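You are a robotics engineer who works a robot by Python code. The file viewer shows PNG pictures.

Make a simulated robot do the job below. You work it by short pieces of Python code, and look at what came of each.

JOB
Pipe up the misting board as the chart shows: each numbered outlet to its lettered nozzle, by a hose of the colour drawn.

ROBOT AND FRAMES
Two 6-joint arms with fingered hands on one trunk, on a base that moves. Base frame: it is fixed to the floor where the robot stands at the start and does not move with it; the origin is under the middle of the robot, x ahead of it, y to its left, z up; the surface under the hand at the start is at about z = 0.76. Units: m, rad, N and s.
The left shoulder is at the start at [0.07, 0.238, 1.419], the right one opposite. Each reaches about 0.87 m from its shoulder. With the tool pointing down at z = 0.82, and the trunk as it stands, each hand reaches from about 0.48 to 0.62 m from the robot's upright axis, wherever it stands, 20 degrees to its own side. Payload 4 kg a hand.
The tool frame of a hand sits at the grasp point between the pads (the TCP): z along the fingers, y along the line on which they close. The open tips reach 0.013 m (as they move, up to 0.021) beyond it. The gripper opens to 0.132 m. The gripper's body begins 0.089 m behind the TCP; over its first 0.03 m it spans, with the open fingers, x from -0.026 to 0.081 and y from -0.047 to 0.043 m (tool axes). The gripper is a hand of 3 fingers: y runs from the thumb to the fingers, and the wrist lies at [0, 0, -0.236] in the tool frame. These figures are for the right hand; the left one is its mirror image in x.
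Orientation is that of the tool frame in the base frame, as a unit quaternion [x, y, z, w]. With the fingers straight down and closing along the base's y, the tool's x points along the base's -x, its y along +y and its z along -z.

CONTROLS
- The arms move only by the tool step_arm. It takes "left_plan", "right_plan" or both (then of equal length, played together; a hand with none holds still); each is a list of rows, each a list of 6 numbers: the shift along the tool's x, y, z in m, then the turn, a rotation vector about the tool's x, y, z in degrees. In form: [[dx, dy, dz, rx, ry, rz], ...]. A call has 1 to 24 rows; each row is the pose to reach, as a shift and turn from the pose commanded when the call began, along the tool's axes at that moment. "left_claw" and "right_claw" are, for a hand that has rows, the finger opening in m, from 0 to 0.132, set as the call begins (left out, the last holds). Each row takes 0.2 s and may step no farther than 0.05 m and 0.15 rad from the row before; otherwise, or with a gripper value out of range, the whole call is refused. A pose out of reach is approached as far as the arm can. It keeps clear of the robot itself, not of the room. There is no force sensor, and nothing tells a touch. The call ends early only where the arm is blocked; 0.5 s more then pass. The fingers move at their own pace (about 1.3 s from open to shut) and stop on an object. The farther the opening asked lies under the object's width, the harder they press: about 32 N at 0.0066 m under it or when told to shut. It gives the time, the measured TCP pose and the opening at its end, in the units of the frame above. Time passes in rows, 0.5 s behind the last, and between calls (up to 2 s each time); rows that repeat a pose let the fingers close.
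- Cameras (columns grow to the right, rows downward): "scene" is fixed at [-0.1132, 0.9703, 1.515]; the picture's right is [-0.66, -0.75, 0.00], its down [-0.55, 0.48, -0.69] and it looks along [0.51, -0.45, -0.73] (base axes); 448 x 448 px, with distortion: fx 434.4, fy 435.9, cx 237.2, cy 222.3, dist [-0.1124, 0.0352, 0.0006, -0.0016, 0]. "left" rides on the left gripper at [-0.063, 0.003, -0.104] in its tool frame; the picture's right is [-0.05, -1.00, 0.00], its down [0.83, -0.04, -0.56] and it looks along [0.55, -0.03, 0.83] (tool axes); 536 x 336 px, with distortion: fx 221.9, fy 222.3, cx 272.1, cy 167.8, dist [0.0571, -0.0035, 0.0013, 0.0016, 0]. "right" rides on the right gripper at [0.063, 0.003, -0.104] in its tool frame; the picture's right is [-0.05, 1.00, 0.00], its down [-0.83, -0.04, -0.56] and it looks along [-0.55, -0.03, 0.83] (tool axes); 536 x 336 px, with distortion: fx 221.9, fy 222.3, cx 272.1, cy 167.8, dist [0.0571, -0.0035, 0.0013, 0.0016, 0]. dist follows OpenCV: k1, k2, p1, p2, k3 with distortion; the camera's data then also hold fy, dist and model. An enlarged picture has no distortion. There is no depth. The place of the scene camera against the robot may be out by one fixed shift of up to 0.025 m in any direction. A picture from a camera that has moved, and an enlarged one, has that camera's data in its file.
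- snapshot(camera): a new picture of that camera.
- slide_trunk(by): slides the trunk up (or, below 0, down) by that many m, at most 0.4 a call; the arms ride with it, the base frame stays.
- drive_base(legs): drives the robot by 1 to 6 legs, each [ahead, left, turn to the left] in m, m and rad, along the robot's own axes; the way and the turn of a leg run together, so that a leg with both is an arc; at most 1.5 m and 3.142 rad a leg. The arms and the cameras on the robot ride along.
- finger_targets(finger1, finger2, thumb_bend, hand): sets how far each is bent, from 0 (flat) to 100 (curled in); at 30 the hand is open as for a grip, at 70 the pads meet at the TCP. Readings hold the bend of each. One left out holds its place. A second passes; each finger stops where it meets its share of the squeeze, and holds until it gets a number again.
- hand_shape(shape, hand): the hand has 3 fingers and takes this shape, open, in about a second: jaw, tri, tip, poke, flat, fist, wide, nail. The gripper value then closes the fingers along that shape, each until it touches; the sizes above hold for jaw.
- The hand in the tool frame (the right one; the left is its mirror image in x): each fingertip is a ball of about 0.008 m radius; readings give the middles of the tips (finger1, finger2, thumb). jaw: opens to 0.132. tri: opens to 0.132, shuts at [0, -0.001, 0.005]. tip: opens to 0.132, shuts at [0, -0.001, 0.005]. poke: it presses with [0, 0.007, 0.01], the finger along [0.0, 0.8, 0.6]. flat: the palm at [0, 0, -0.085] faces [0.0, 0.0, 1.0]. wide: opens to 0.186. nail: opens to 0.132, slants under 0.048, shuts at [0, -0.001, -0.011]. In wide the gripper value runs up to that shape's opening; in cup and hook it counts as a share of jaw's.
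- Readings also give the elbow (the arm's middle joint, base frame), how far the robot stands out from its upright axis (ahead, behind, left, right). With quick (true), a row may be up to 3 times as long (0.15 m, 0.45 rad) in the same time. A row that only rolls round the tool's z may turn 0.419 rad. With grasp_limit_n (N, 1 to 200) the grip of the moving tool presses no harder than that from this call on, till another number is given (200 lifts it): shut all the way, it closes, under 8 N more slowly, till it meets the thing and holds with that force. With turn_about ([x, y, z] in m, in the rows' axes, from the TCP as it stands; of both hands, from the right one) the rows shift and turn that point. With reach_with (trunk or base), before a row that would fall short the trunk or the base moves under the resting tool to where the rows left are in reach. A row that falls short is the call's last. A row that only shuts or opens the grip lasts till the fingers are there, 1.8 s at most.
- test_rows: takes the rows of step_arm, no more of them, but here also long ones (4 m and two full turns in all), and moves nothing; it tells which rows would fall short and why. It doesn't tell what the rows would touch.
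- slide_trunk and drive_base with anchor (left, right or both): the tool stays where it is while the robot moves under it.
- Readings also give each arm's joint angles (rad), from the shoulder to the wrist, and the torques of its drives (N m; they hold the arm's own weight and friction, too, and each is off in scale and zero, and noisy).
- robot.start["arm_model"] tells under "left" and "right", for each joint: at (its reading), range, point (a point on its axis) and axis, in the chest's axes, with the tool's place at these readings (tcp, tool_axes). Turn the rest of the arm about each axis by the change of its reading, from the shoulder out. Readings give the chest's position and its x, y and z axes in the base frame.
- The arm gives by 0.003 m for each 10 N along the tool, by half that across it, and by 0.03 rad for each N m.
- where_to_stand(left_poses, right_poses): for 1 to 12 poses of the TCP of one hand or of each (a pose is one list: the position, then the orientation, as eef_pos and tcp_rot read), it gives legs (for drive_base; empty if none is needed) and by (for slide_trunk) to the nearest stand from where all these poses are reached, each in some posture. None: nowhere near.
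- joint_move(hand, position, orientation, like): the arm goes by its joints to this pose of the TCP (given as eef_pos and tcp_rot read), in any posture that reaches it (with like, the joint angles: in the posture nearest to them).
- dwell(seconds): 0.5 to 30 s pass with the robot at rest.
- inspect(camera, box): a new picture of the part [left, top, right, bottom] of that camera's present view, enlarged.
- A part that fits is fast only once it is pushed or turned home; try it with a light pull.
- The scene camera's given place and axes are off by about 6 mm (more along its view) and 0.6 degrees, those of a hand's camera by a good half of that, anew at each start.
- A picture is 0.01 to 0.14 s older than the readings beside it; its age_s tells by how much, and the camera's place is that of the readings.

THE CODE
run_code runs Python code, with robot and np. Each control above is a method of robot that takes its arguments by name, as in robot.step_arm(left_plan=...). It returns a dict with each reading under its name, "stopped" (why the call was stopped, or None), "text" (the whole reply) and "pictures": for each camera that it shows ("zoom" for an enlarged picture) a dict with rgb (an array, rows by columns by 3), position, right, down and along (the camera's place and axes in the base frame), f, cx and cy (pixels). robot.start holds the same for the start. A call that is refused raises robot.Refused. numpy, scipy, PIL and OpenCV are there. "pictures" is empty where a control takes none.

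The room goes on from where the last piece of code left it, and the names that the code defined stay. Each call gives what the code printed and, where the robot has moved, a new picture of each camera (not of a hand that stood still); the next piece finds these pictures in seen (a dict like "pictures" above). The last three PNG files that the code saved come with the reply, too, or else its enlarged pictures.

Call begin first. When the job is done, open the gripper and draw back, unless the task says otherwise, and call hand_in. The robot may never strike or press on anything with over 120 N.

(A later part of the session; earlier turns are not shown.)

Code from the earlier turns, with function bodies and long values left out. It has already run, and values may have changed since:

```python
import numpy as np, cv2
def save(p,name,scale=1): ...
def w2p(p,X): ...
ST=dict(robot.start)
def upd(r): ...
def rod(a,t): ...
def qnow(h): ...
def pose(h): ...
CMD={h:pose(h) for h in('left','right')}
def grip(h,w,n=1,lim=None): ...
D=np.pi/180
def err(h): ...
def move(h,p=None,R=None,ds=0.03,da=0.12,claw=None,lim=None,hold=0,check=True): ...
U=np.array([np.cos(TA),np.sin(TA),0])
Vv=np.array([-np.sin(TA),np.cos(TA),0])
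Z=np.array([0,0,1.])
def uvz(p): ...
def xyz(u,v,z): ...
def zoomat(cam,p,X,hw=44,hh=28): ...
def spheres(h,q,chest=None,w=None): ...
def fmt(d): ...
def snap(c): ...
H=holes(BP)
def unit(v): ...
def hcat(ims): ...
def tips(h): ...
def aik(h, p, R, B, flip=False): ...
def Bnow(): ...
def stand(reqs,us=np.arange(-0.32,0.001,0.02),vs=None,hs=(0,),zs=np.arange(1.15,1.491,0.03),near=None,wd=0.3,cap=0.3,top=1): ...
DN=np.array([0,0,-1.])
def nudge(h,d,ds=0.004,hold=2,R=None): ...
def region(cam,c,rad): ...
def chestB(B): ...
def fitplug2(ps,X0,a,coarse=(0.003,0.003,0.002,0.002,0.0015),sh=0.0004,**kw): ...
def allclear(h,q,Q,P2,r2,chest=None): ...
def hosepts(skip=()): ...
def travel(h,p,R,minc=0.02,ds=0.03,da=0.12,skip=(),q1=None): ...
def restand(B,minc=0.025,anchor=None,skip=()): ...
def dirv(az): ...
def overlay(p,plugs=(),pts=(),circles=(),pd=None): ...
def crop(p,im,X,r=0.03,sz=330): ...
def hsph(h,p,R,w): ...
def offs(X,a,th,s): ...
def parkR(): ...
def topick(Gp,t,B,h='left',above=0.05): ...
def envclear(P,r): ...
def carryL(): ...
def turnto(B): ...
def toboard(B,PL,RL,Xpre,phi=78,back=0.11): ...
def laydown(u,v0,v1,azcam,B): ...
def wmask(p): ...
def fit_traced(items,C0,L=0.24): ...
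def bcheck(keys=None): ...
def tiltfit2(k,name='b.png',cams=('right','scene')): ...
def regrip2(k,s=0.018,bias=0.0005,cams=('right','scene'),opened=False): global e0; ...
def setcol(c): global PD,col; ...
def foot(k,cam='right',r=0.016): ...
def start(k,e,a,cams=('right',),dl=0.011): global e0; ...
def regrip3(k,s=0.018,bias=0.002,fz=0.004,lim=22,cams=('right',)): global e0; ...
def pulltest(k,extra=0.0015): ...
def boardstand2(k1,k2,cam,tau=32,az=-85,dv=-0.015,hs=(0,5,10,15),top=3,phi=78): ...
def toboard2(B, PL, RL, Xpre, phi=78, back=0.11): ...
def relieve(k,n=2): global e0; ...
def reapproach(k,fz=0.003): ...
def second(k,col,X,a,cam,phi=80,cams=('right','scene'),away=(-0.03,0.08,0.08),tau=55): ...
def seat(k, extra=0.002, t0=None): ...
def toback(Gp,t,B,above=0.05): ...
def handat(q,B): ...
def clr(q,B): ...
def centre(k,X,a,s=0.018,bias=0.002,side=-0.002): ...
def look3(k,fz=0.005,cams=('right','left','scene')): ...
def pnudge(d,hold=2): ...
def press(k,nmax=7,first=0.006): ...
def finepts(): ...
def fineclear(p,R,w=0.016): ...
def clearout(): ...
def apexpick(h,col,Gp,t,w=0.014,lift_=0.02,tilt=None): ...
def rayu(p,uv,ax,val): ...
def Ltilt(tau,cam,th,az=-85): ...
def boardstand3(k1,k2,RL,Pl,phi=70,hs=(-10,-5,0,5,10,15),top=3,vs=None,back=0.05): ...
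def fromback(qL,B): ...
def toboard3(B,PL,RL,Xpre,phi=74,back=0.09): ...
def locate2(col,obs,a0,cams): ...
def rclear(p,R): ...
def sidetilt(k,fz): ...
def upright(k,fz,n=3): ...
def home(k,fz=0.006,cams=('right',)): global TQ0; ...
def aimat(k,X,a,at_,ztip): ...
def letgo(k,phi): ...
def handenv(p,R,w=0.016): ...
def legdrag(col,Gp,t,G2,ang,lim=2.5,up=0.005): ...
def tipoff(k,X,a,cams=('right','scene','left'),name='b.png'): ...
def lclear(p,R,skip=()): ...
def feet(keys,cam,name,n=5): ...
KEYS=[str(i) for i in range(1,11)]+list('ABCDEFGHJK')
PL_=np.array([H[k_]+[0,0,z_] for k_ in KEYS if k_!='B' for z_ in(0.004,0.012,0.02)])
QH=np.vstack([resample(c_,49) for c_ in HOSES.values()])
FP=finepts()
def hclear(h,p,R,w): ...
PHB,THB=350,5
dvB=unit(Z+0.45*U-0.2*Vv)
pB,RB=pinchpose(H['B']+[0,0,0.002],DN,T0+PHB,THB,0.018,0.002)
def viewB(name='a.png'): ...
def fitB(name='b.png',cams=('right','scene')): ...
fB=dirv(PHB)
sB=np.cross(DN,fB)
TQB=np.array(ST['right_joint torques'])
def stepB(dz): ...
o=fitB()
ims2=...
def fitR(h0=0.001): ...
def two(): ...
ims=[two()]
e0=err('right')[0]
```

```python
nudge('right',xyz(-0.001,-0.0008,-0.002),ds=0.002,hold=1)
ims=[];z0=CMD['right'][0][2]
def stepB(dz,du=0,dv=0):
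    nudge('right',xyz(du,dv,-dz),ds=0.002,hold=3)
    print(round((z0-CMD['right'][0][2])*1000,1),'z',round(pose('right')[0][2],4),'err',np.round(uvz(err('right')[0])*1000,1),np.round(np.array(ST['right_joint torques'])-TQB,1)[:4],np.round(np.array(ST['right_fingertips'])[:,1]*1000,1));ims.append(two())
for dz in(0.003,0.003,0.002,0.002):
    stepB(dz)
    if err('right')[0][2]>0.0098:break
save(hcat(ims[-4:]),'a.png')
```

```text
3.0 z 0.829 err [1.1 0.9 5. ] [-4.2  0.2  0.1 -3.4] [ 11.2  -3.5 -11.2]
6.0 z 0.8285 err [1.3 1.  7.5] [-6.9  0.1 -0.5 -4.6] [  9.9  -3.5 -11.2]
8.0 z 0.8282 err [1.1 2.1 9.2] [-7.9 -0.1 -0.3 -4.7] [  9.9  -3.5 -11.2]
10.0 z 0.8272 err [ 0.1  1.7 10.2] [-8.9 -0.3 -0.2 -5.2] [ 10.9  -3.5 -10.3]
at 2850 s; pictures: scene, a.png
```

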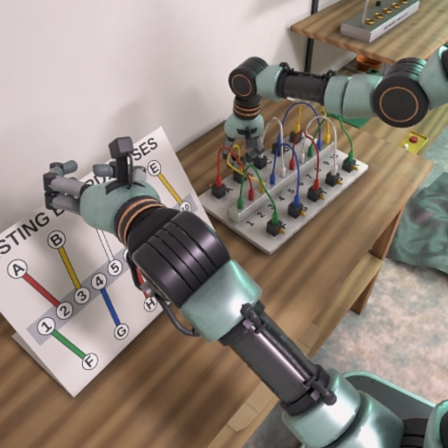

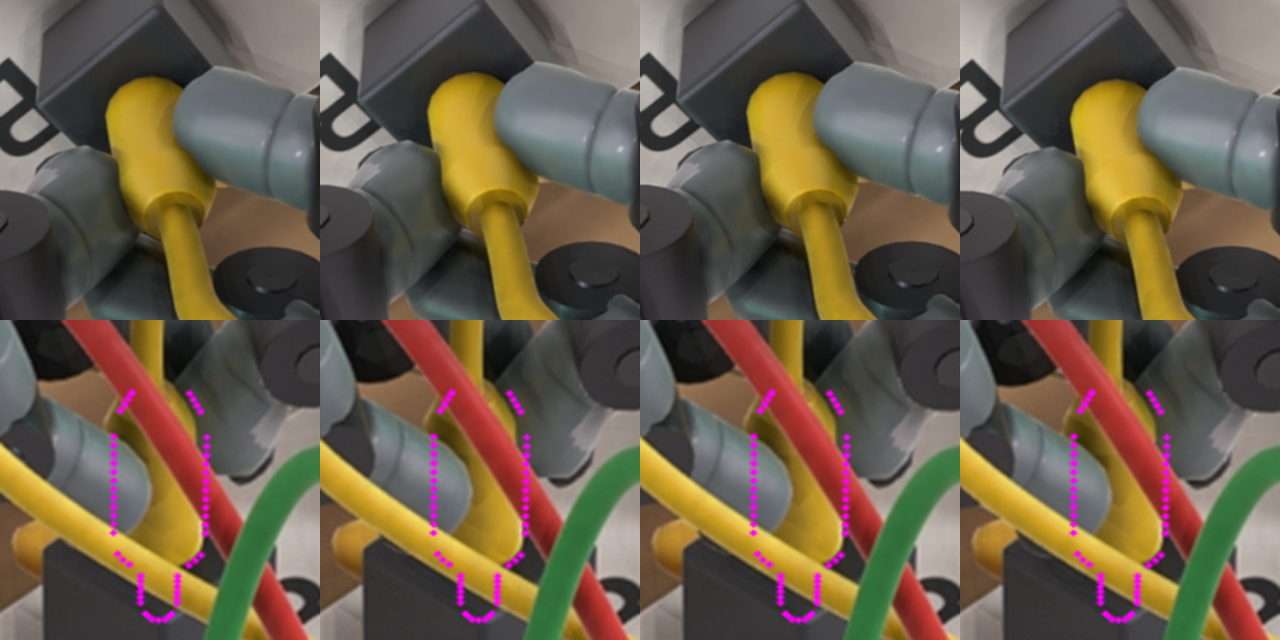

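```python
ims=[]
for du,dv in((-0.0015,0),(-0.0015,-0.0005),(-0.001,-0.001)):stepB(0,du,dv)
save(hcat(ims[-4:]),'a.png')
```

```text
10.0 z 0.8271 err [ 1.2  1.4 10.1] [-8.8  0.2 -0.3 -5.6] [ 10.9  -3.5 -10.3]
10.0 z 0.8268 err [2.9 0.6 9.8] [-9.5 -0.3 -0.5 -6.2] [ 10.9  -3.5 -10.3]
10.0 z 0.8267 err [3.7 1.4 9.7] [-9.6  0.6 -0.3 -5.7] [ 10.9  -3.5 -10.3]
at 2853 s; pictures: scene, a.png
```

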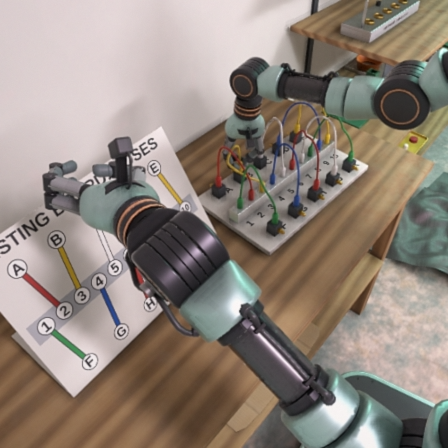

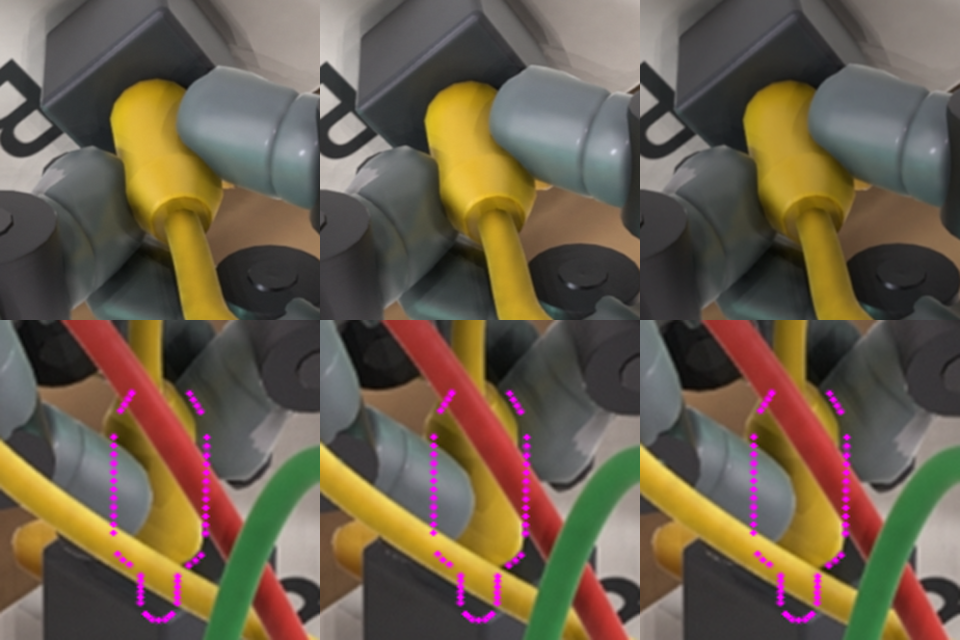

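```python
nudge('right',xyz(0.003,0.001,0),ds=0.002,hold=1)
nudge('right',[0,0,err('right')[0][2]-0.005],ds=0.003,hold=1)
grip('right',0.026,n=3,lim=14)
nudge('right',[0,0,0.005],ds=0.003,hold=2)
o=fitB()
# low viewpoints for the left camera with a free line of sight to B's foot
CAML=np.array([-0.063,0.003,-0.104]);ALL=unit(np.array([0.55,-0.03,0.83]))
OB=np.vstack([QH,PL_,FP]);OBr=np.r_[np.full(len(QH),0.003),np.full(len(PL_),0.007),np.full(len(FP),0.003)]
def los(c,t=H['B']+[0,0,0.001]):
    d=c-t;L=np.linalg.norm(d);d=d/L;s_=(OB-t)@d;m=(s_>0.022)&(s_<L)
    return float((np.linalg.norm((OB[m]-t)-s_[m,None]*d,axis=1)-OBr[m]).min())
for az in range(130,232,3):
    print(az,[round(los(H['B']+0.3*(dirv(az)*np.cos(el*D)+Z*np.sin(el*D)))*1000) for el in(6,9,12,16)],end='; ')
```

```text
h -2.9 face [-2.5  0.7  1.6] [ 0.   -0.03 -1.  ] [(38, 38)] | h -0.6 face [-8.4 10.7 10.8] [-0.02 -0.01 -1.  ] [(25, 35)] | 
130 [-4, -5, -1, -2]; 133 [2, 1, 5, 4]; 136 [7, 7, 7, 10]; 139 [1, 2, 2, 5]; 142 [-4, -3, -3, 0]; 145 [-4, -3, -3, 0]; 148 [1, 2, 2, 5]; 151 [0, 4, 2, -1]; 154 [-4, 0, 2, 5]; 157 [5, 5, 4, 6]; 160 [0, 0, 0, 2]; 163 [-4, -3, -5, 0]; 166 [-4, -3, -4, 0]; 169 [1, 1, 0, 3]; 172 [5, 5, 5, 7]; 175 [-2, 2, 5, 10]; 178 [-2, 1, -2, 1]; 181 [5, 5, 5, 2]; 184 [1, 1, 0, 3]; 187 [-4, -3, -4, 0]; 190 [-4, -3, -5, 0]; 193 [0, 0, 0, 2]; 196 [5, 5, 5, 6]; 199 [-4, 0, 1, 2]; 202 [0, 4, 4, 2]; 205 [1, 1, 2, 5]; 208 [-4, -3, -3, 0]; 211 [-4, -3, -3, 1]; 214 [1, 2, 2, 6]; 217 [-2, 3, 7, 10]; 220 [2, 1, -1, 5]; 223 [-4, -5, -1, -1]; 226 [-1, -2, 2, 2]; 229 [-1, 0, 1, 4];
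at 2857 s; pictures: scene, right, b.png
```

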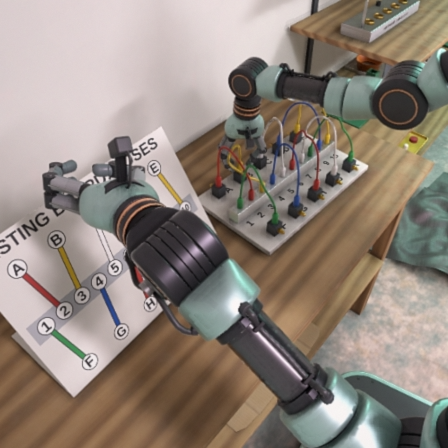

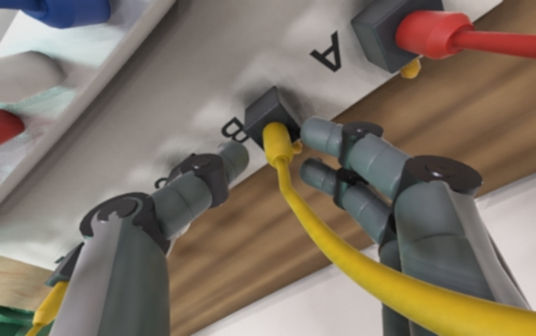

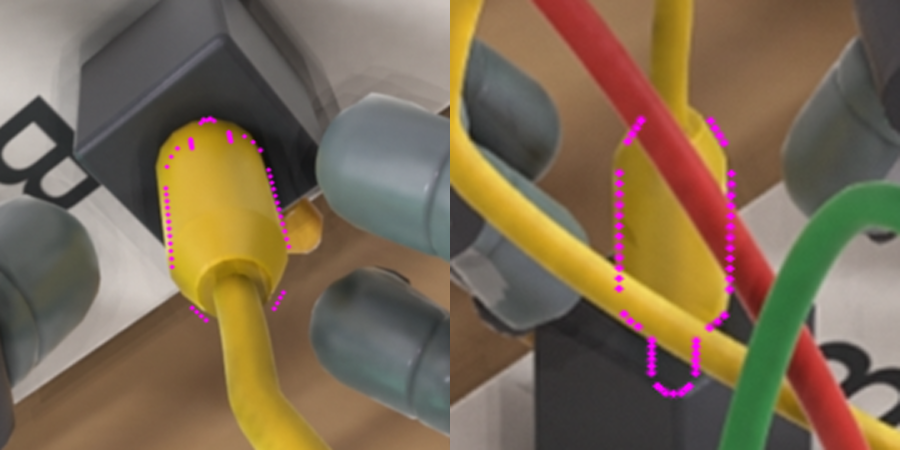

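```python
P2,r2=spheres('right',qnow('right'));Bn=Bnow();cand=[]
for az,el in((136,9),(136,12),(157,9),(157,11),(172,10),(181,9)):
  for dist in(0.24,0.28,0.32,0.36):
    c_=H['B']+dist*(dirv(az)*np.cos(el*D)+Z*np.sin(el*D));ld=unit(H['B']-c_)
    for yaw in range(-70,71,10):
      for tilt in(60,70,80,90):
        zt=dirv(az+180+yaw)*np.sin(tilt*D)-Z*np.cos(tilt*D)
        for roll in range(0,360,30):
            x0=unit(np.cross(np.cross(zt,Z),zt));xt=rod(zt,roll*D)@x0;R=np.stack([xt,np.cross(zt,xt),zt],1)
            lt=ld@R;rr,dd,aa=lt@np.array([-0.05,-1,0]),lt@np.array([0.83,-0.04,-0.56]),lt@ALL
            if aa<0.5:continue
            px,py=272+222*rr/aa,168+222*dd/aa
            if not(60<px<480 and 30<py<100):continue
            p=c_-R@CAML;q,m=aik('left',p,R,Bn,False)
            if m[0]<0.15:continue
            d=allclear('left',q[0],hosepts(()),P2,r2)
            cand.append((min(min(d.values()),0.04)-0.02*dist-0.003*np.abs(q[0]-qnow('left')).sum(),az,el,dist,yaw,tilt,roll,p,R,round(m[0],2),fmt({k_:v for k_,v in d.items() if v<0.07}),(round(px),round(py)),np.round(q[0],2)))
cand.sort(key=lambda c:-c[0]);print(len(cand))
for c_ in cand[:10]:print(round(c_[0],3),c_[1:7],np.round(uvz(c_[7]),3),c_[9:])
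```

```text
0
at 2857 s; pictures: none, as the robot has not moved
```

```python
cand=[];mm=[]
for az,el in((136,9),(136,12),(157,9),(157,11),(172,10),(181,9),(112,10),(118,10)):
  for dist in(0.16,0.2,0.24,0.28,0.32):
    c_=H['B']+dist*(dirv(az)*np.cos(el*D)+Z*np.sin(el*D));ld=unit(H['B']-c_)
    for yaw in range(-70,71,10):
      for tilt in(30,40,50,60,70,80,90):
        zt=dirv(az+180+yaw)*np.sin(tilt*D)-Z*np.cos(tilt*D)
        for roll in range(0,360,20):
            x0=unit(np.cross(np.cross(zt,Z),zt));xt=rod(zt,roll*D)@x0;R=np.stack([xt,np.cross(zt,xt),zt],1)
            lt=ld@R;rr,dd,aa=lt@np.array([-0.05,-1,0]),lt@np.array([0.83,-0.04,-0.56]),lt@ALL
            if aa<0.5:continue
            px,py=272+222*rr/aa,168+222*dd/aa
            if not((40<px<500 and 20<py<105) or (220<px<330 and 215<py<315)):continue
            p=c_-R@CAML;q,m=aik('left',p,R,Bn,False);mm.append((m[0],az,dist,yaw,tilt,roll,np.round(q[0],2)))
            if m[0]<0.1:continue
            d=allclear('left',q[0],hosepts(()),P2,r2)
            cand.append((min(min(d.values()),0.035)-0.02*dist-0.002*np.abs(q[0]-qnow('left')).sum(),az,el,dist,yaw,tilt,roll,p,R,round(m[0],2),fmt({k_:v for k_,v in d.items() if v<0.07}),(round(px),round(py)),np.round(q[0],2)))
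mm.sort(key=lambda c:-c[0]);print(len(mm),mm[:3])
cand.sort(key=lambda c:-c[0]);print(len(cand))
for c_ in cand[:12]:print(round(c_[0],3),c_[1:7],np.round(uvz(c_[7]),3),c_[9:],round(los(c_[7]+c_[8]@CAML)*1000))
```

```text
10925 [(np.float64(0.21310986119122127), 112, 0.32, -10, 70, 20, array([ 0.48, -0.13,  0.76,  1.15, -1.33,  2.52])), (np.float64(0.20837474809544687), 118, 0.32, 0, 70, 320, array([ 0.5 , -0.12,  0.68,  1.26, -1.07, -2.7 ])), (np.float64(0.20103559601258733), 112, 0.32, 20, 50, 320, array([ 0.57, -0.16,  0.67,  0.77, -0.84, -2.24]))]
20
0.011 (118, 10, 0.32, -30, 70, 0) [0.429 0.483 0.886] (np.float64(0.16), {'board': 0.065, 'chart': 0.028, 'hose': 0.041}, (406, 70), array([ 0.57, -0.15,  0.61,  1.09, -1.51,  2.76])) 19
0.009 (118, 10, 0.32, -20, 80, 0) [0.449 0.491 0.906] (np.float64(0.19), {'chart': 0.027, 'hose': 0.042}, (367, 21), array([ 0.51, -0.11,  0.65,  1.33, -1.44,  2.75])) 19
0.002 (118, 10, 0.32, -20, 70, 0) [0.45  0.485 0.886] (np.float64(0.13), {'board': 0.064, 'chart': 0.019, 'hose': 0.037}, (356, 71), array([ 0.47, -0.15,  0.79,  1.12, -1.39,  2.87])) 19
0.002 (118, 10, 0.32, -10, 80, 0) [0.468 0.495 0.906] (np.float64(0.14), {'chart': 0.018, 'hose': 0.046}, (318, 21), array([ 0.4 , -0.12,  0.83,  1.36, -1.3 ,  2.84])) 19
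0.001 (112, 10, 0.32, -10, 70, 40) [0.446 0.496 0.874] (np.float64(0.12), {'board': 0.053, 'chart': 0.016, 'hose': 0.057}, (336, 29), array([ 0.4 , -0.13,  0.85,  1.14, -1.35,  2.18])) 16
0.001 (112, 10, 0.32, -20, 60, 40) [0.426 0.5   0.854] (np.float64(0.12), {'table': 0.065, 'board': 0.046, 'chart': 0.016, 'hose': 0.064}, (405, 35), array([ 0.45, -0.15,  0.82,  0.92, -1.45,  2.18])) 16
-0.0 (112, 10, 0.32, -10, 70, 20) [0.466 0.497 0.883] (np.float64(0.21), {'board': 0.063, 'chart': 0.016, 'hose': 0.053}, (326, 53), array([ 0.48, -0.13,  0.76,  1.15, -1.33,  2.52])) 16
-0.0 (112, 10, 0.32, -20, 60, 20) [0.445 0.496 0.863] (np.float64(0.19), {'board': 0.048, 'chart': 0.016, 'hose': 0.058}, (380, 81), array([ 0.54, -0.16,  0.71,  0.92, -1.43,  2.52])) 16
-0.001 (112, 10, 0.32, -20, 70, 20) [0.445 0.497 0.883] (np.float64(0.12), {'board': 0.064, 'chart': 0.016, 'hose': 0.055}, (374, 35), array([ 0.59, -0.12,  0.58,  1.13, -1.46,  2.41])) 16
-0.018 (118, 10, 0.28, -10, 80, 0) [0.486 0.461 0.899] (np.float64(0.11), {'chart': -0.001, 'hose': 0.026}, (318, 21), array([ 0.52, -0.18,  0.6 ,  1.37, -1.22,  2.73])) 19
-0.028 (112, 10, 0.32, -10, 70, 0) [0.488 0.5   0.886] (np.float64(0.11), {'board': 0.07, 'chart': -0.01, 'hose': 0.062}, (312, 71), array([ 0.61, -0.12,  0.55,  1.19, -1.3 ,  2.8 ])) 16
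-0.033 (118, 10, 0.32, 10, 70, 320) [0.534 0.539 0.87 ] (np.float64(0.12), {'chart': -0.014}, (206, 21), array([ 0.4 , -0.13,  0.84,  1.25, -0.93, -2.6 ])) 19
at 2857 s; pictures: none, as the robot has not moved
```

```python
move('right',pB+dvB*0.022,RB,ds=0.006,hold=1);print(np.round(uvz(err('right')[0])*1000,1))
move('right',pB+dvB*0.15,RB,ds=0.012,hold=2);print(np.round(uvz(err('right')[0])*1000,1))
ims2=[]
for k_ in 'AB':
    z=region('scene',H[k_]+[0,0,0.014],0.03);ims2+=[crop(z,z['rgb'],H[k_]+[0,0,0.014],0.022,330),crop(z,overlay(z,[(H[k_],DN)]),H[k_]+[0,0,0.014],0.022,330)]
save(hcat(ims2),'a.png')
cand=[]
for az,el in((157,8),(172,8),(181,8),(196,8)):
  for dist in(0.36,0.40):
    c_=H['B']+dist*(dirv(az)*np.cos(el*D)+Z*np.sin(el*D));ld=unit(H['B']-c_)
    for yaw in range(-20,21,10):
      for tilt in(70,80,90):
        zt=dirv(az+180+yaw)*np.sin(tilt*D)-Z*np.cos(tilt*D)
        for roll in range(0,360,30):
            x0=unit(np.cross(np.cross(zt,Z),zt));xt=rod(zt,roll*D)@x0;R=np.stack([xt,np.cross(zt,xt),zt],1)
            lt=ld@R;rr,dd,aa=lt@np.array([-0.05,1,0]),lt@np.array([-0.83,-0.04,-0.56]),lt@unit(np.array([-0.55,-0.03,0.83]))
            px,py=272+222*rr/aa,168+222*dd/aa
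            if not(100<px<440 and 45<py<100):continue
            p=c_-R@(CAML*[-1,1,1]);P_,r_=hsph('right',p,R,0.026);e=envclear(P_,r_);hc=float((np.linalg.norm(P_[:,None]-QH[None],axis=2)-r_[:,None]).min())
            if min(min(e.values()),hc)<0.03:continue
            B,m=stand([('right',p,R,False)],us=np.arange(-0.6,-0.15,0.03),vs=np.arange(0.3,0.7,0.04),hs=(0,10),zs=np.arange(1.2,1.4,0.04),wd=0.1)
            if m>0.15:cand.append((m,az,dist,yaw,tilt,roll,p,R,B,fmt({k_:v for k_,v in e.items() if v<0.08}),round(hc,3),(round(px),round(py))))
cand.sort(key=lambda c:-min(c[0],0.28)+c[2]+0.3*abs(c[8][1]-0.46));print(len(cand))
for c_ in cand[:10]:print(round(c_[0],2),c_[1:6],np.round(uvz(c_[6]),3),np.round(c_[8],2),c_[9:],np.round(aik('right',c_[6],c_[7],c_[8])[0][0],2))
```

```text
[0.3 2.1 0.2]
[ 1.2  0.7 -1.6]
188
0.35 (196, 0.36, -10, 70, 180) [0.354 0.235 0.881] [-0.18  0.46  0.    1.24] ({'table': 0.079, 'board': 0.057}, 0.038, (316, 76)) [-0.32  0.05  2.1   0.19 -0.56 -1.72]
0.31 (196, 0.36, 0, 70, 120) [0.326 0.307 0.853] [-0.24  0.46 10.    1.2 ] ({'table': 0.049, 'board': 0.038}, 0.067, (228, 53)) [-0.33  0.19  2.14  0.19 -0.57 -2.62]
0.35 (196, 0.36, 0, 70, 150) [0.34  0.286 0.874] [-0.18  0.46  0.    1.24] ({'table': 0.077, 'board': 0.048}, 0.048, (249, 73)) [-0.35 -0.01  2.09  0.48 -0.6  -2.61]
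0.37 (196, 0.36, 0, 70, 180) [0.351 0.256 0.881] [-0.18  0.46  0.    1.24] ({'table': 0.079, 'board': 0.058}, 0.041, (274, 78)) [-0.31  0.14  2.08  0.5  -0.58 -1.95]
0.31 (196, 0.36, 0, 70, 210) [0.356 0.225 0.871] [-0.18  0.46  0.    1.24] ({'table': 0.074, 'board': 0.049}, 0.039, (300, 70)) [-0.3   0.28  2.03  0.57 -0.51 -1.36]
0.3 (196, 0.36, 10, 70, 180) [0.344 0.275 0.881] [-0.18  0.46  0.    1.32] ({'table': 0.079, 'board': 0.06}, 0.042, (233, 80)) [-0.28  0.16  1.8   1.06 -0.5  -2.57]
0.32 (196, 0.36, 10, 70, 210) [0.354 0.246 0.871] [-0.18  0.46  0.    1.28] ({'table': 0.074, 'board': 0.049}, 0.039, (264, 93)) [-0.27  0.29  1.86  1.04 -0.52 -1.87]
0.32 (196, 0.36, 10, 80, 240) [0.356 0.223 0.867] [-0.18  0.46  0.    1.36] ({'table': 0.06, 'board': 0.031}, 0.038, (260, 68)) [-0.18  0.25  1.38  2.14 -0.52 -2.54]
0.44 (196, 0.36, 20, 70, 180) [0.334 0.294 0.881] [-0.18  0.46  0.    1.28] ({'table': 0.079, 'board': 0.066}, 0.054, (189, 81)) [-0.27  0.24  1.91  1.14 -0.68 -2.56]
0.33 (196, 0.36, 20, 80, 210) [0.346 0.264 0.891] [-0.18  0.46  0.    1.32] ({'table': 0.073, 'board': 0.063}, 0.04, (205, 80)) [-0.23  0.29  1.63  1.8  -0.6  -2.67]
at 2861 s; pictures: scene, right, a.png
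```

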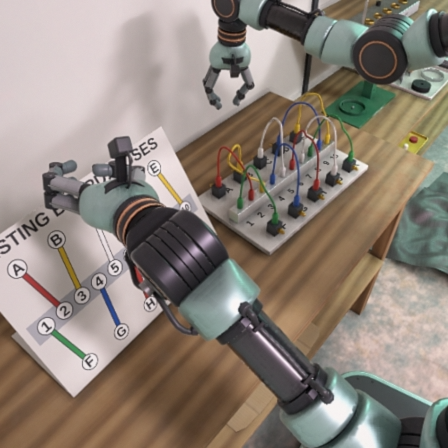

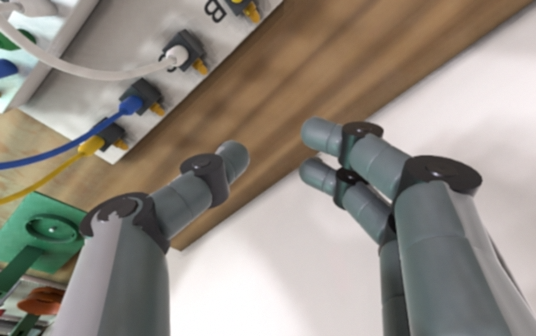

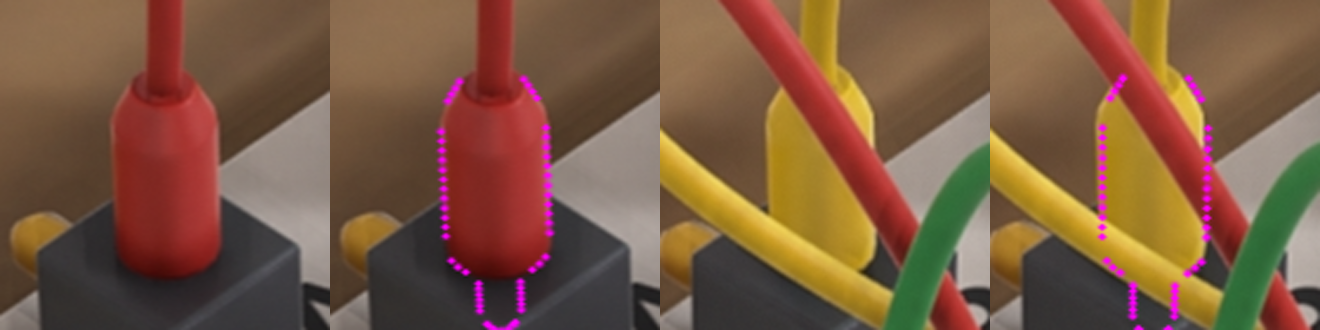

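```python
def lowpose(az,el,dist,yaw=0,tilt=70,roll=180,t=None):
    t=H['B'] if t is None else t
    c_=t+dist*(dirv(az)*np.cos(el*D)+Z*np.sin(el*D));zt=dirv(az+180+yaw)*np.sin(tilt*D)-Z*np.cos(tilt*D)
    x0=unit(np.cross(np.cross(zt,Z),zt));xt=rod(zt,roll*D)@x0;R=np.stack([xt,np.cross(zt,xt),zt],1);return c_-R@(CAML*[-1,1,1]),R
pV,RV=lowpose(196,7,0.37)
BV=np.array([-0.22,0.46,0,1.26])
for az in(196,181,172):
    p_,R_=lowpose(az,7,0.37,yaw=196-az);q,m=aik('right',p_,R_,BV);print(az,np.round(q[0],2),round(m[0],2),fmt({k_:v for k_,v in allclear('right',q[0],hosepts(()),np.full((1,3),9.),np.zeros(1),chestB(BV)).items() if v<0.1}))
parkR()
restand(np.r_[BV[:3],Bnow()[3]],minc=0.03)
restand(np.r_[Bnow()[:3],BV[3]],minc=0.03)
print(Bnow(),rclear(pV,RV))
```

```text
196 [-0.22  0.13  1.93  0.57 -0.54 -2.04] 0.34 {'table': 0.07, 'board': 0.058, 'hose': 0.052}
181 [-0.27 -0.28  1.95  0.42 -0.58 -2.32] -0.46 {'table': 0.071, 'board': 0.065, 'hose': 0.065}
172 [-0.28 -0.51  1.89  0.37 -0.55 -2.5 ] -1.14 {'table': 0.071, 'board': 0.063, 'hose': 0.069}
base [-0.2204  0.4598  0.0079] None
trunk [-0.2827, 0.4242, 1.2604] None
[-0.2203  0.4598  0.0079  1.2604] ({}, 0.52)
at 2868 s; pictures: scene, right, left
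```

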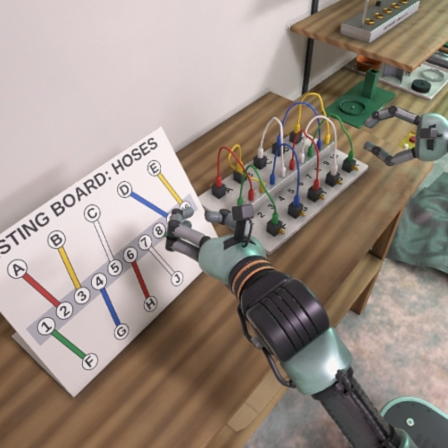

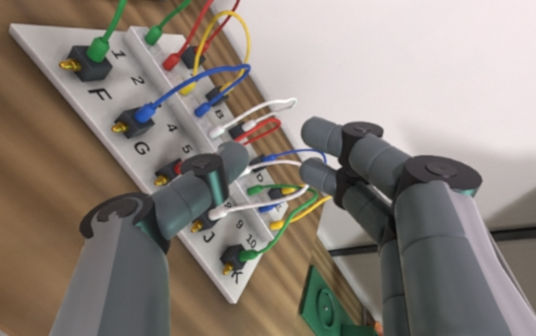

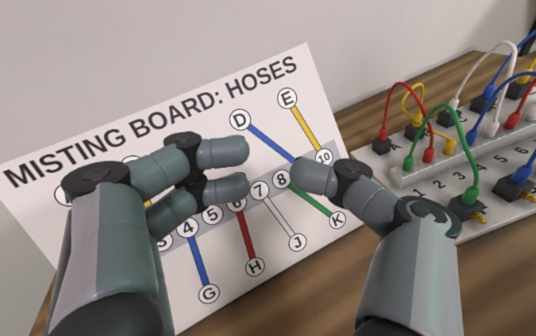

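```python
travel('right',pV,RV,minc=0.03);nudge('right',[0,0,0],hold=3)
def lowfeet(keys,name,n=5,r=0.02,sz=280):
    p=snap('right');ims=[]
    for k_ in keys:
        z=zoomat('right',p,H[k_]+[0,0,0.01],44,28)
        im=np.zeros((sz,sz,3),np.uint8) if z is None else (255*(crop(z,z['rgb'],H[k_]+[0,0,0.01],r,sz)/255.)**0.7).astype(np.uint8)[::-1,::-1]
        im=np.ascontiguousarray(im);cv2.putText(im,k_,(6,28),cv2.FONT_HERSHEY_SIMPLEX,1,(255,0,255),2);ims.append(im)
    while len(ims)%n:ims.append(np.zeros_like(ims[0]))
    save(np.vstack([np.hstack(ims[i:i+n]) for i in range(0,len(ims),n)]),name)
lowfeet(KEYS,'a.png')
lowfeet(['A','B','C'],'b.png',n=3,sz=460)
```

```text
at 2874 s; pictures: scene, right, a.png, b.png
```

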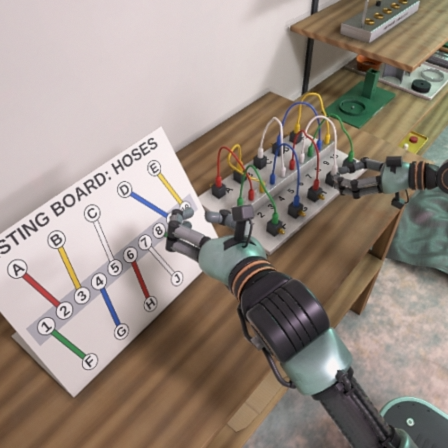

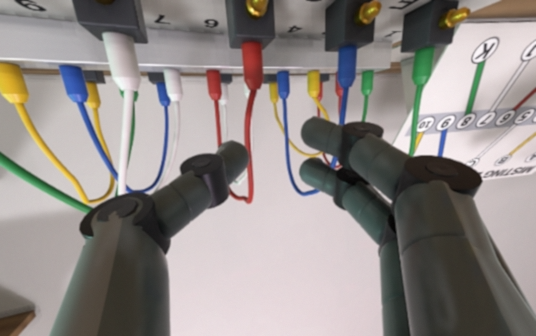

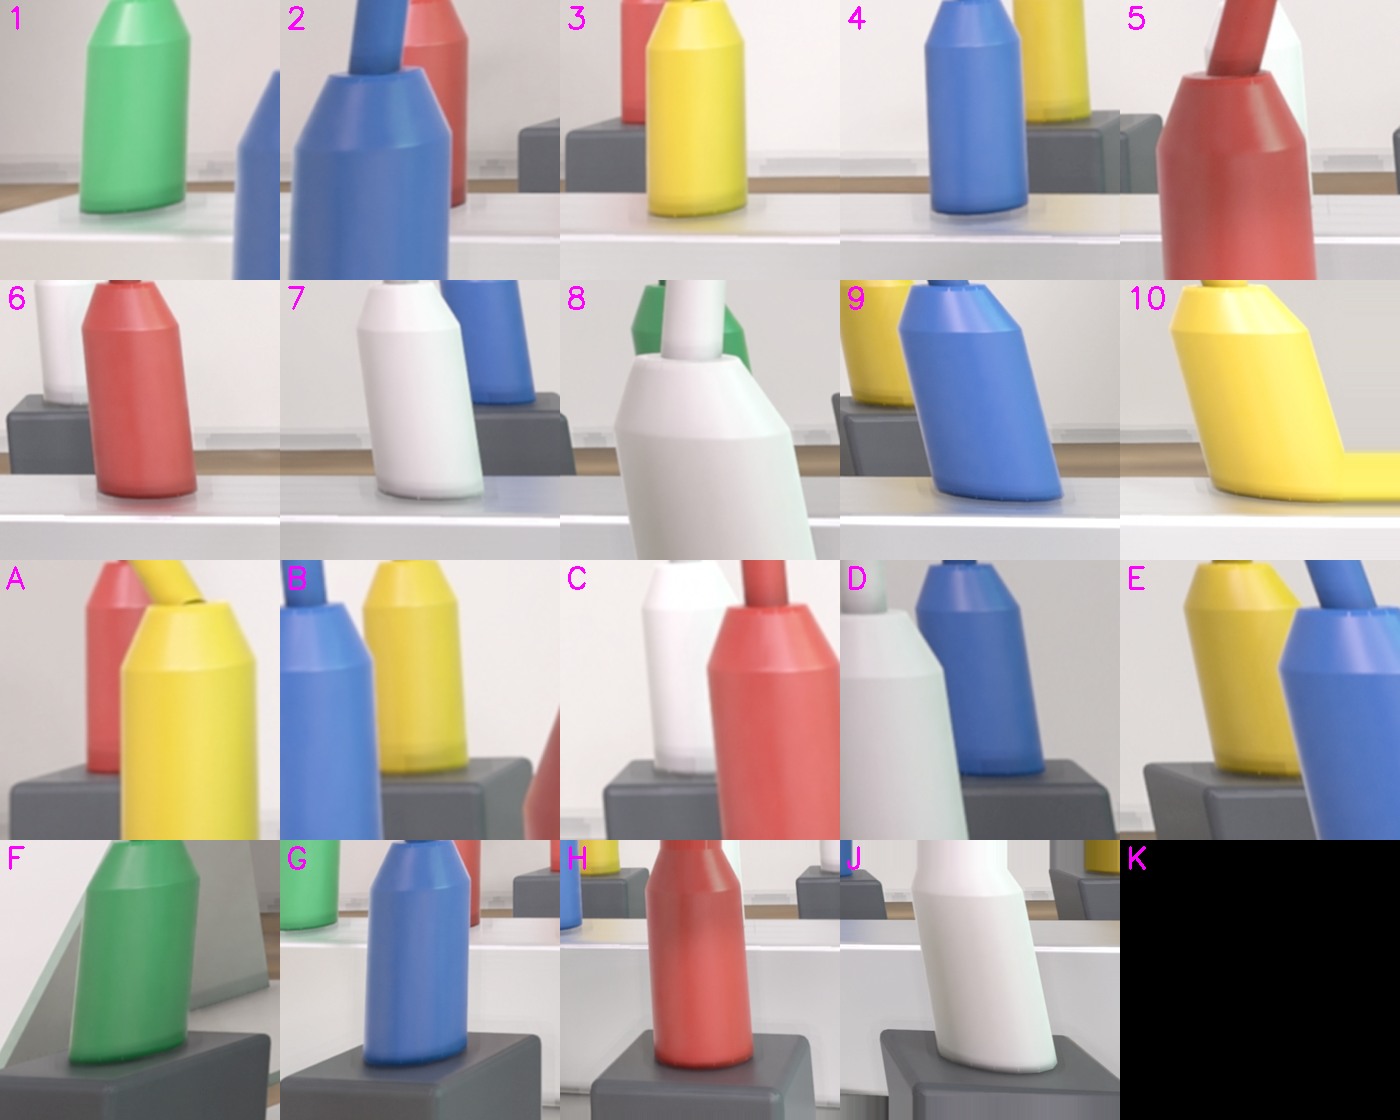

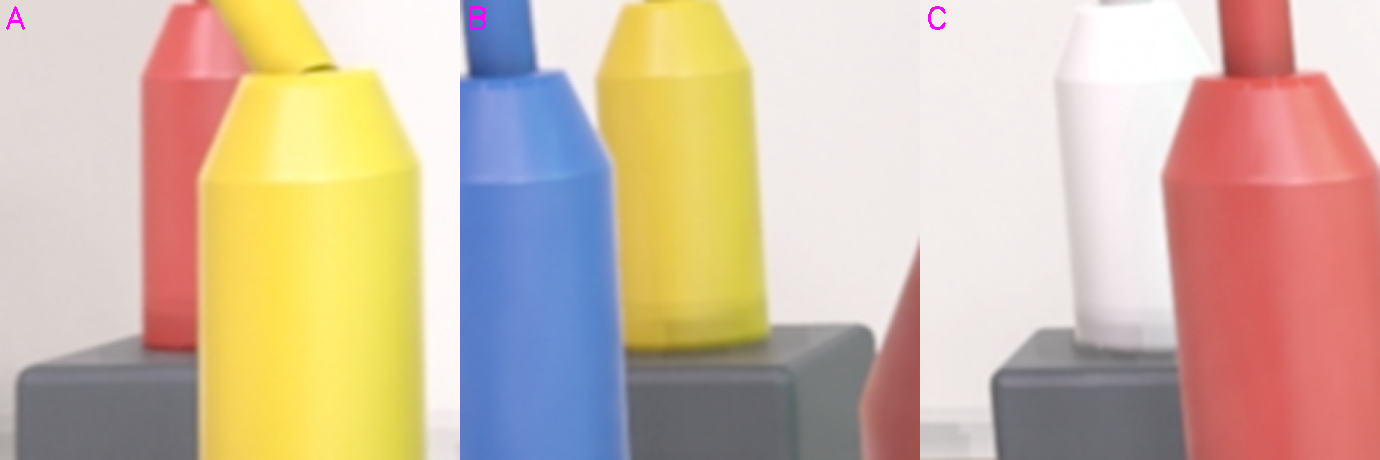

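```python
parkR()
restand(np.r_[Bnow()[:3],1.42],minc=0.03)
upd(robot.hand_shape(shape='jaw',hand='left'))
grip('left',0.132,n=4);grip('right',0.132,n=4)
restand([-0.38,0.46,0,Bnow()[3]],minc=0.03)
robot.dwell(seconds=3)
print(uvz(pose('left')[0]),uvz(pose('right')[0]),{k_:v for k_,v in ST.items() if 'open' in k_ or 'claw' in k_ or 'grip' in k_})
p=snap('scene');s0=robot.start['pictures']['scene']['rgb']
save(hcat([cv2.resize(s0,(700,700)),cv2.resize(p['rgb'],(700,700))]),'a.png')
z=region('scene',(H['1']+H['10'])/2+[0,0,0.04],0.24);save(cv2.resize(z['rgb'],(900,900),interpolation=cv2.INTER_CUBIC),'b.png')
res={}
for k_ in KEYS:
    z=region('scene',H[k_]+[0,0,0.014],0.03)
    X_,a_,inl=fitplug2([z],H[k_].copy(),DN,parts='bcr',coarse=(0.002,0.0015),sh=0.0002)
    hs=np.linspace(-0.004,0.008,121);res[k_]=round(float(hs[np.argmin(np.linalg.norm(w2p(z,H[k_]+hs[:,None]*Z)-w2p(z,X_),axis=1))])*1000,1)
print(res)
```

```text
trunk [-0.2822, 0.4234, 1.4182] None
base [-0.3758  0.4572 -0.164 ] None
[0.2302 0.6626 1.2008] [0.1438 0.2459 1.1577] {}
{'1': 0.0, '2': 0.0, '3': 0.0, '4': 0.0, '5': 0.5, '6': -0.1, '7': 0.9, '8': -0.4, '9': 0.0, '10': 0.4, 'A': 0.4, 'B': -2.7, 'C': 0.2, 'D': 0.1, 'E': 0.6, 'F': -3.9, 'G': 2.0, 'H': 0.0, 'J': 0.0, 'K': -0.1}
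at 2889 s; pictures: scene, right, left, a.png, b.png
```

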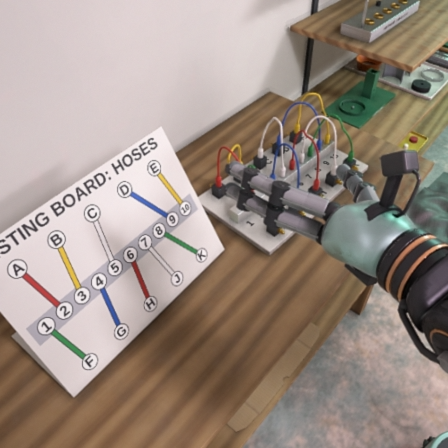

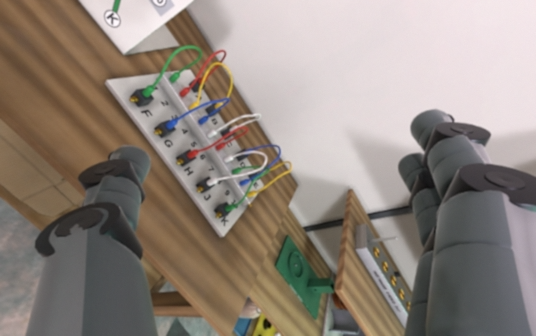

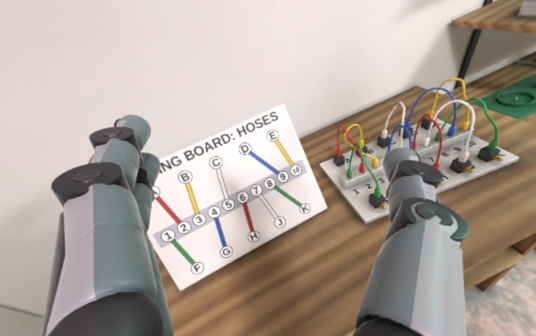

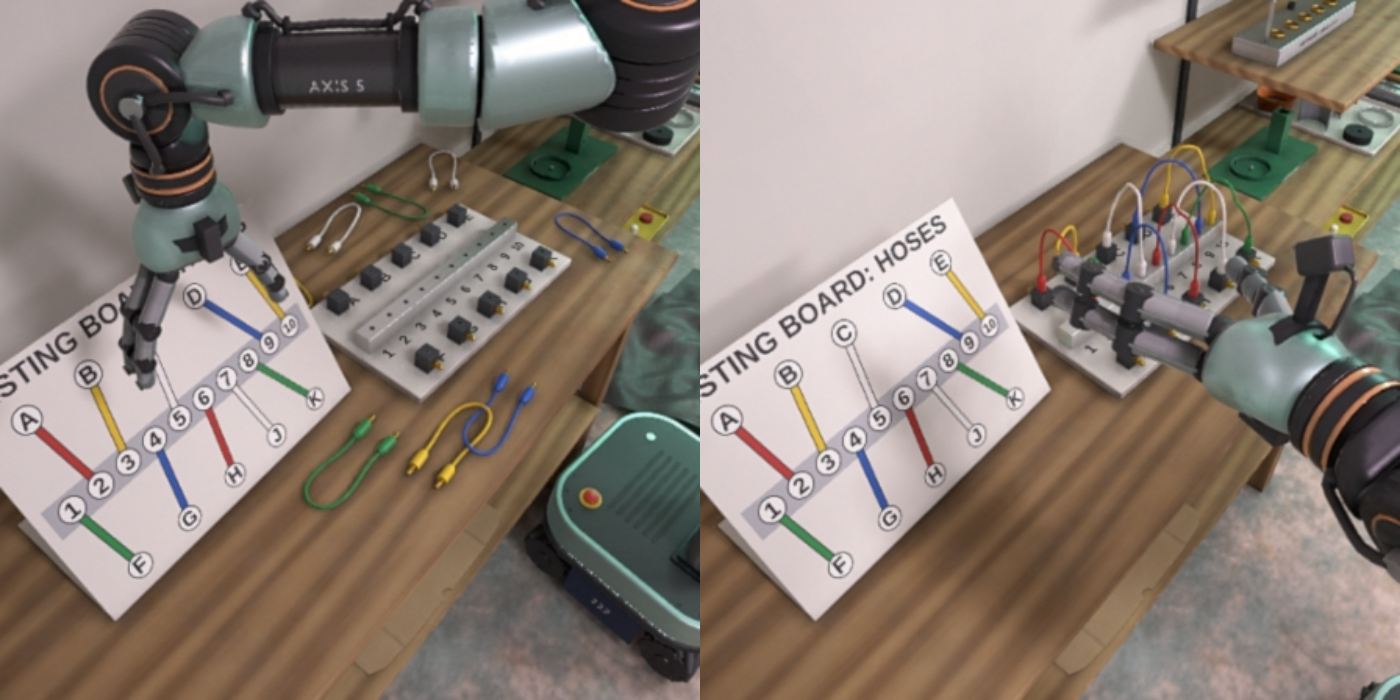

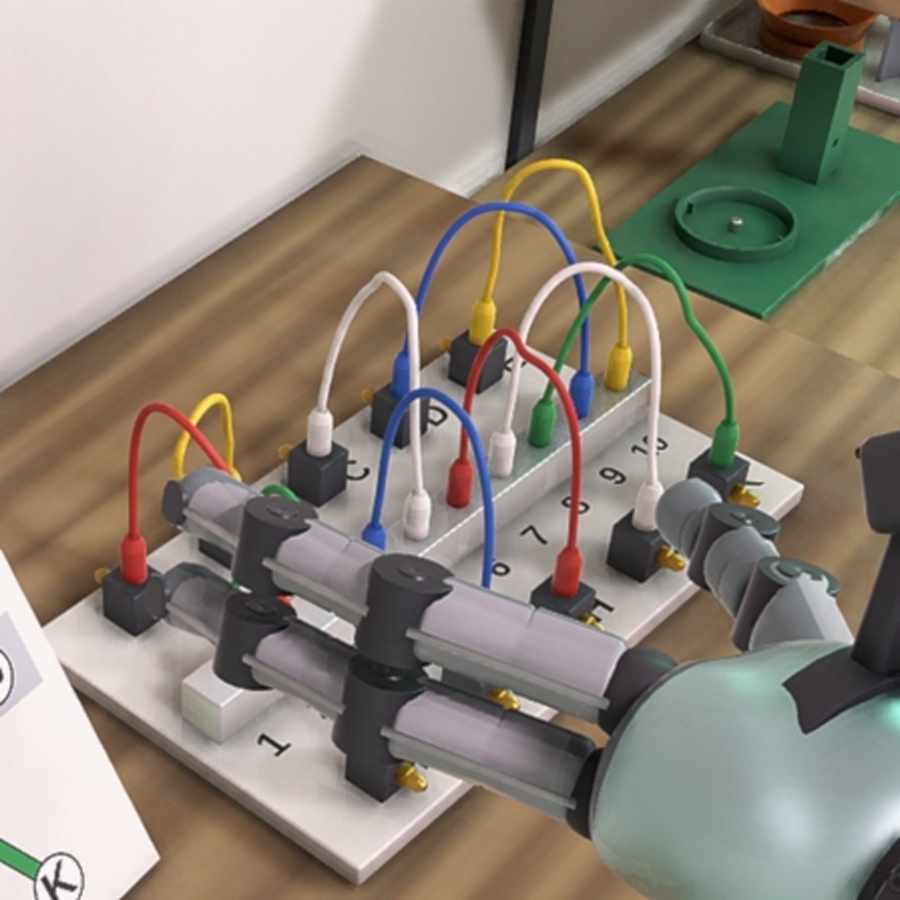

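```python
restand([-0.42,0.25,0,Bnow()[3]],minc=0.05)
robot.dwell(seconds=2)
z=region('scene',(H['1']+H['10'])/2+[0,0,0.04],0.24);save(cv2.resize(z['rgb'],(900,900),interpolation=cv2.INTER_CUBIC),'b.png')
res={}
for k_ in KEYS:
    z=region('scene',H[k_]+[0,0,0.014],0.03)
    X_,a_,inl=fitplug2([z],H[k_].copy(),DN,parts='bcr',coarse=(0.002,0.0015),sh=0.0002)
    hs=np.linspace(-0.004,0.008,121);res[k_]=(round(float(hs[np.argmin(np.linalg.norm(w2p(z,H[k_]+hs[:,None]*Z)-w2p(z,X_),axis=1))])*1000,1),inl[0][0][0])
print(res)
print(uvz(pose('left')[0]),uvz(pose('right')[0]),np.round(ST['left_fingertips'],3)[:,1],np.round(ST['right_fingertips'],3)[:,1])
```

```text
base [-0.427   0.2579  0.0652] None
{'1': (0.2, 38), '2': (0.1, 38), '3': (0.0, 27), '4': (0.3, 38), '5': (0.6, 34), '6': (-0.2, 38), '7': (1.0, 33), '8': (-0.4, 36), '9': (0.1, 29), '10': (0.4, 36), 'A': (0.3, 37), 'B': (-0.6, 24), 'C': (0.3, 38), 'D': (0.2, 20), 'E': (0.6, 33), 'F': (0.0, 38), 'G': (0.0, 37), 'H': (0.0, 36), 'J': (0.1, 33), 'K': (0.0, 37)}
[0.1824 0.4565 1.2036] [0.0969 0.0404 1.1583] [ 0.074  0.075 -0.075] [ 0.075  0.074 -0.075]
at 2894 s; pictures: scene, right, left, b.png
```

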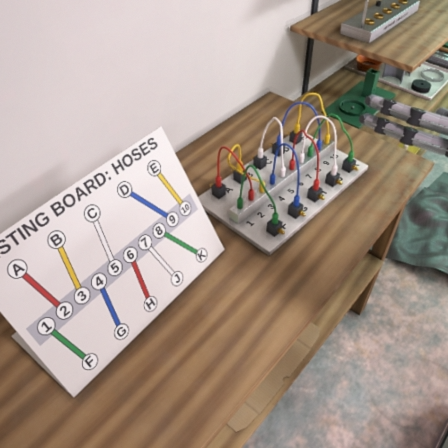

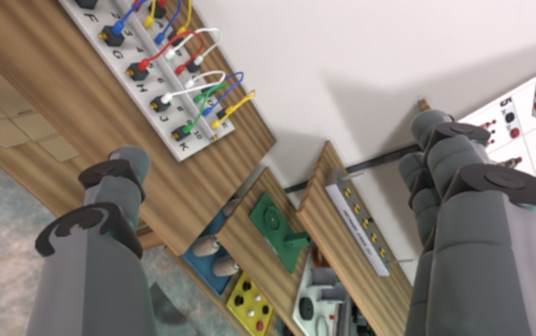

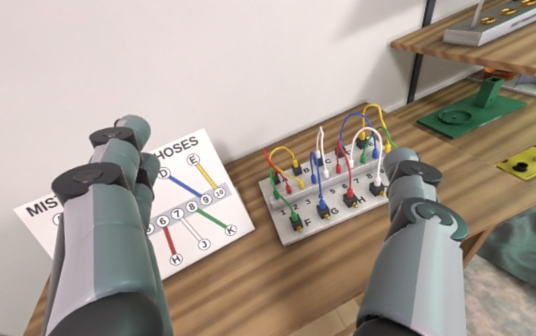

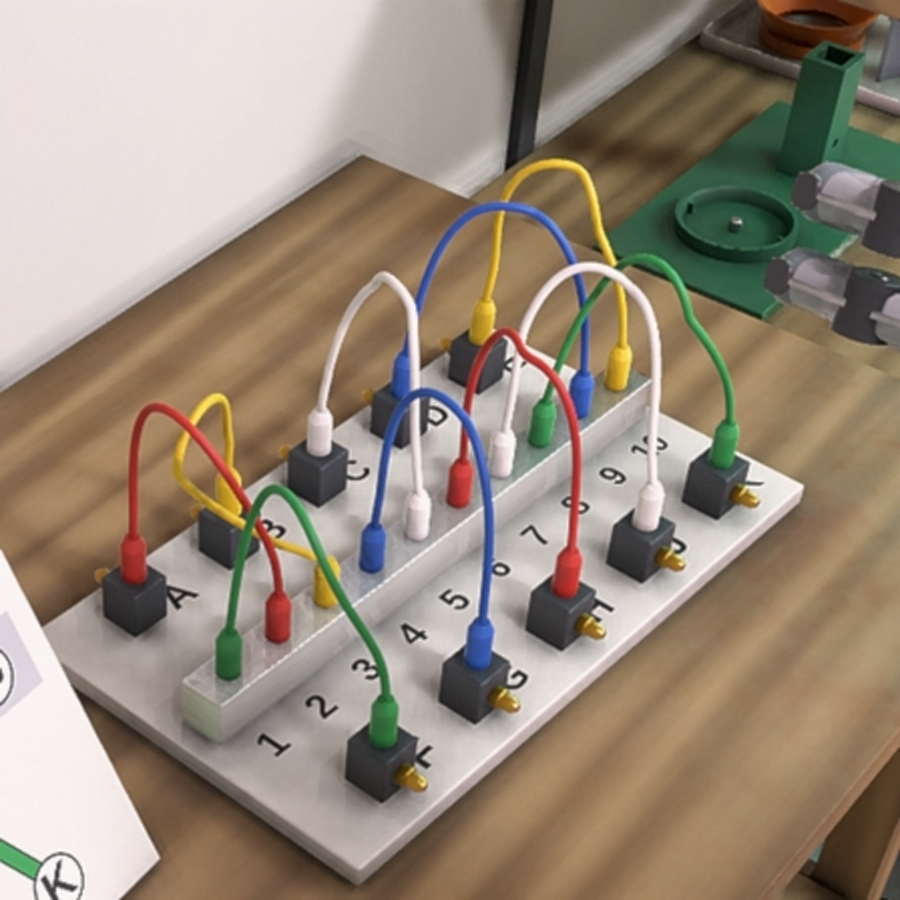

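Request:
hand_in()

```text
Handed in.
```

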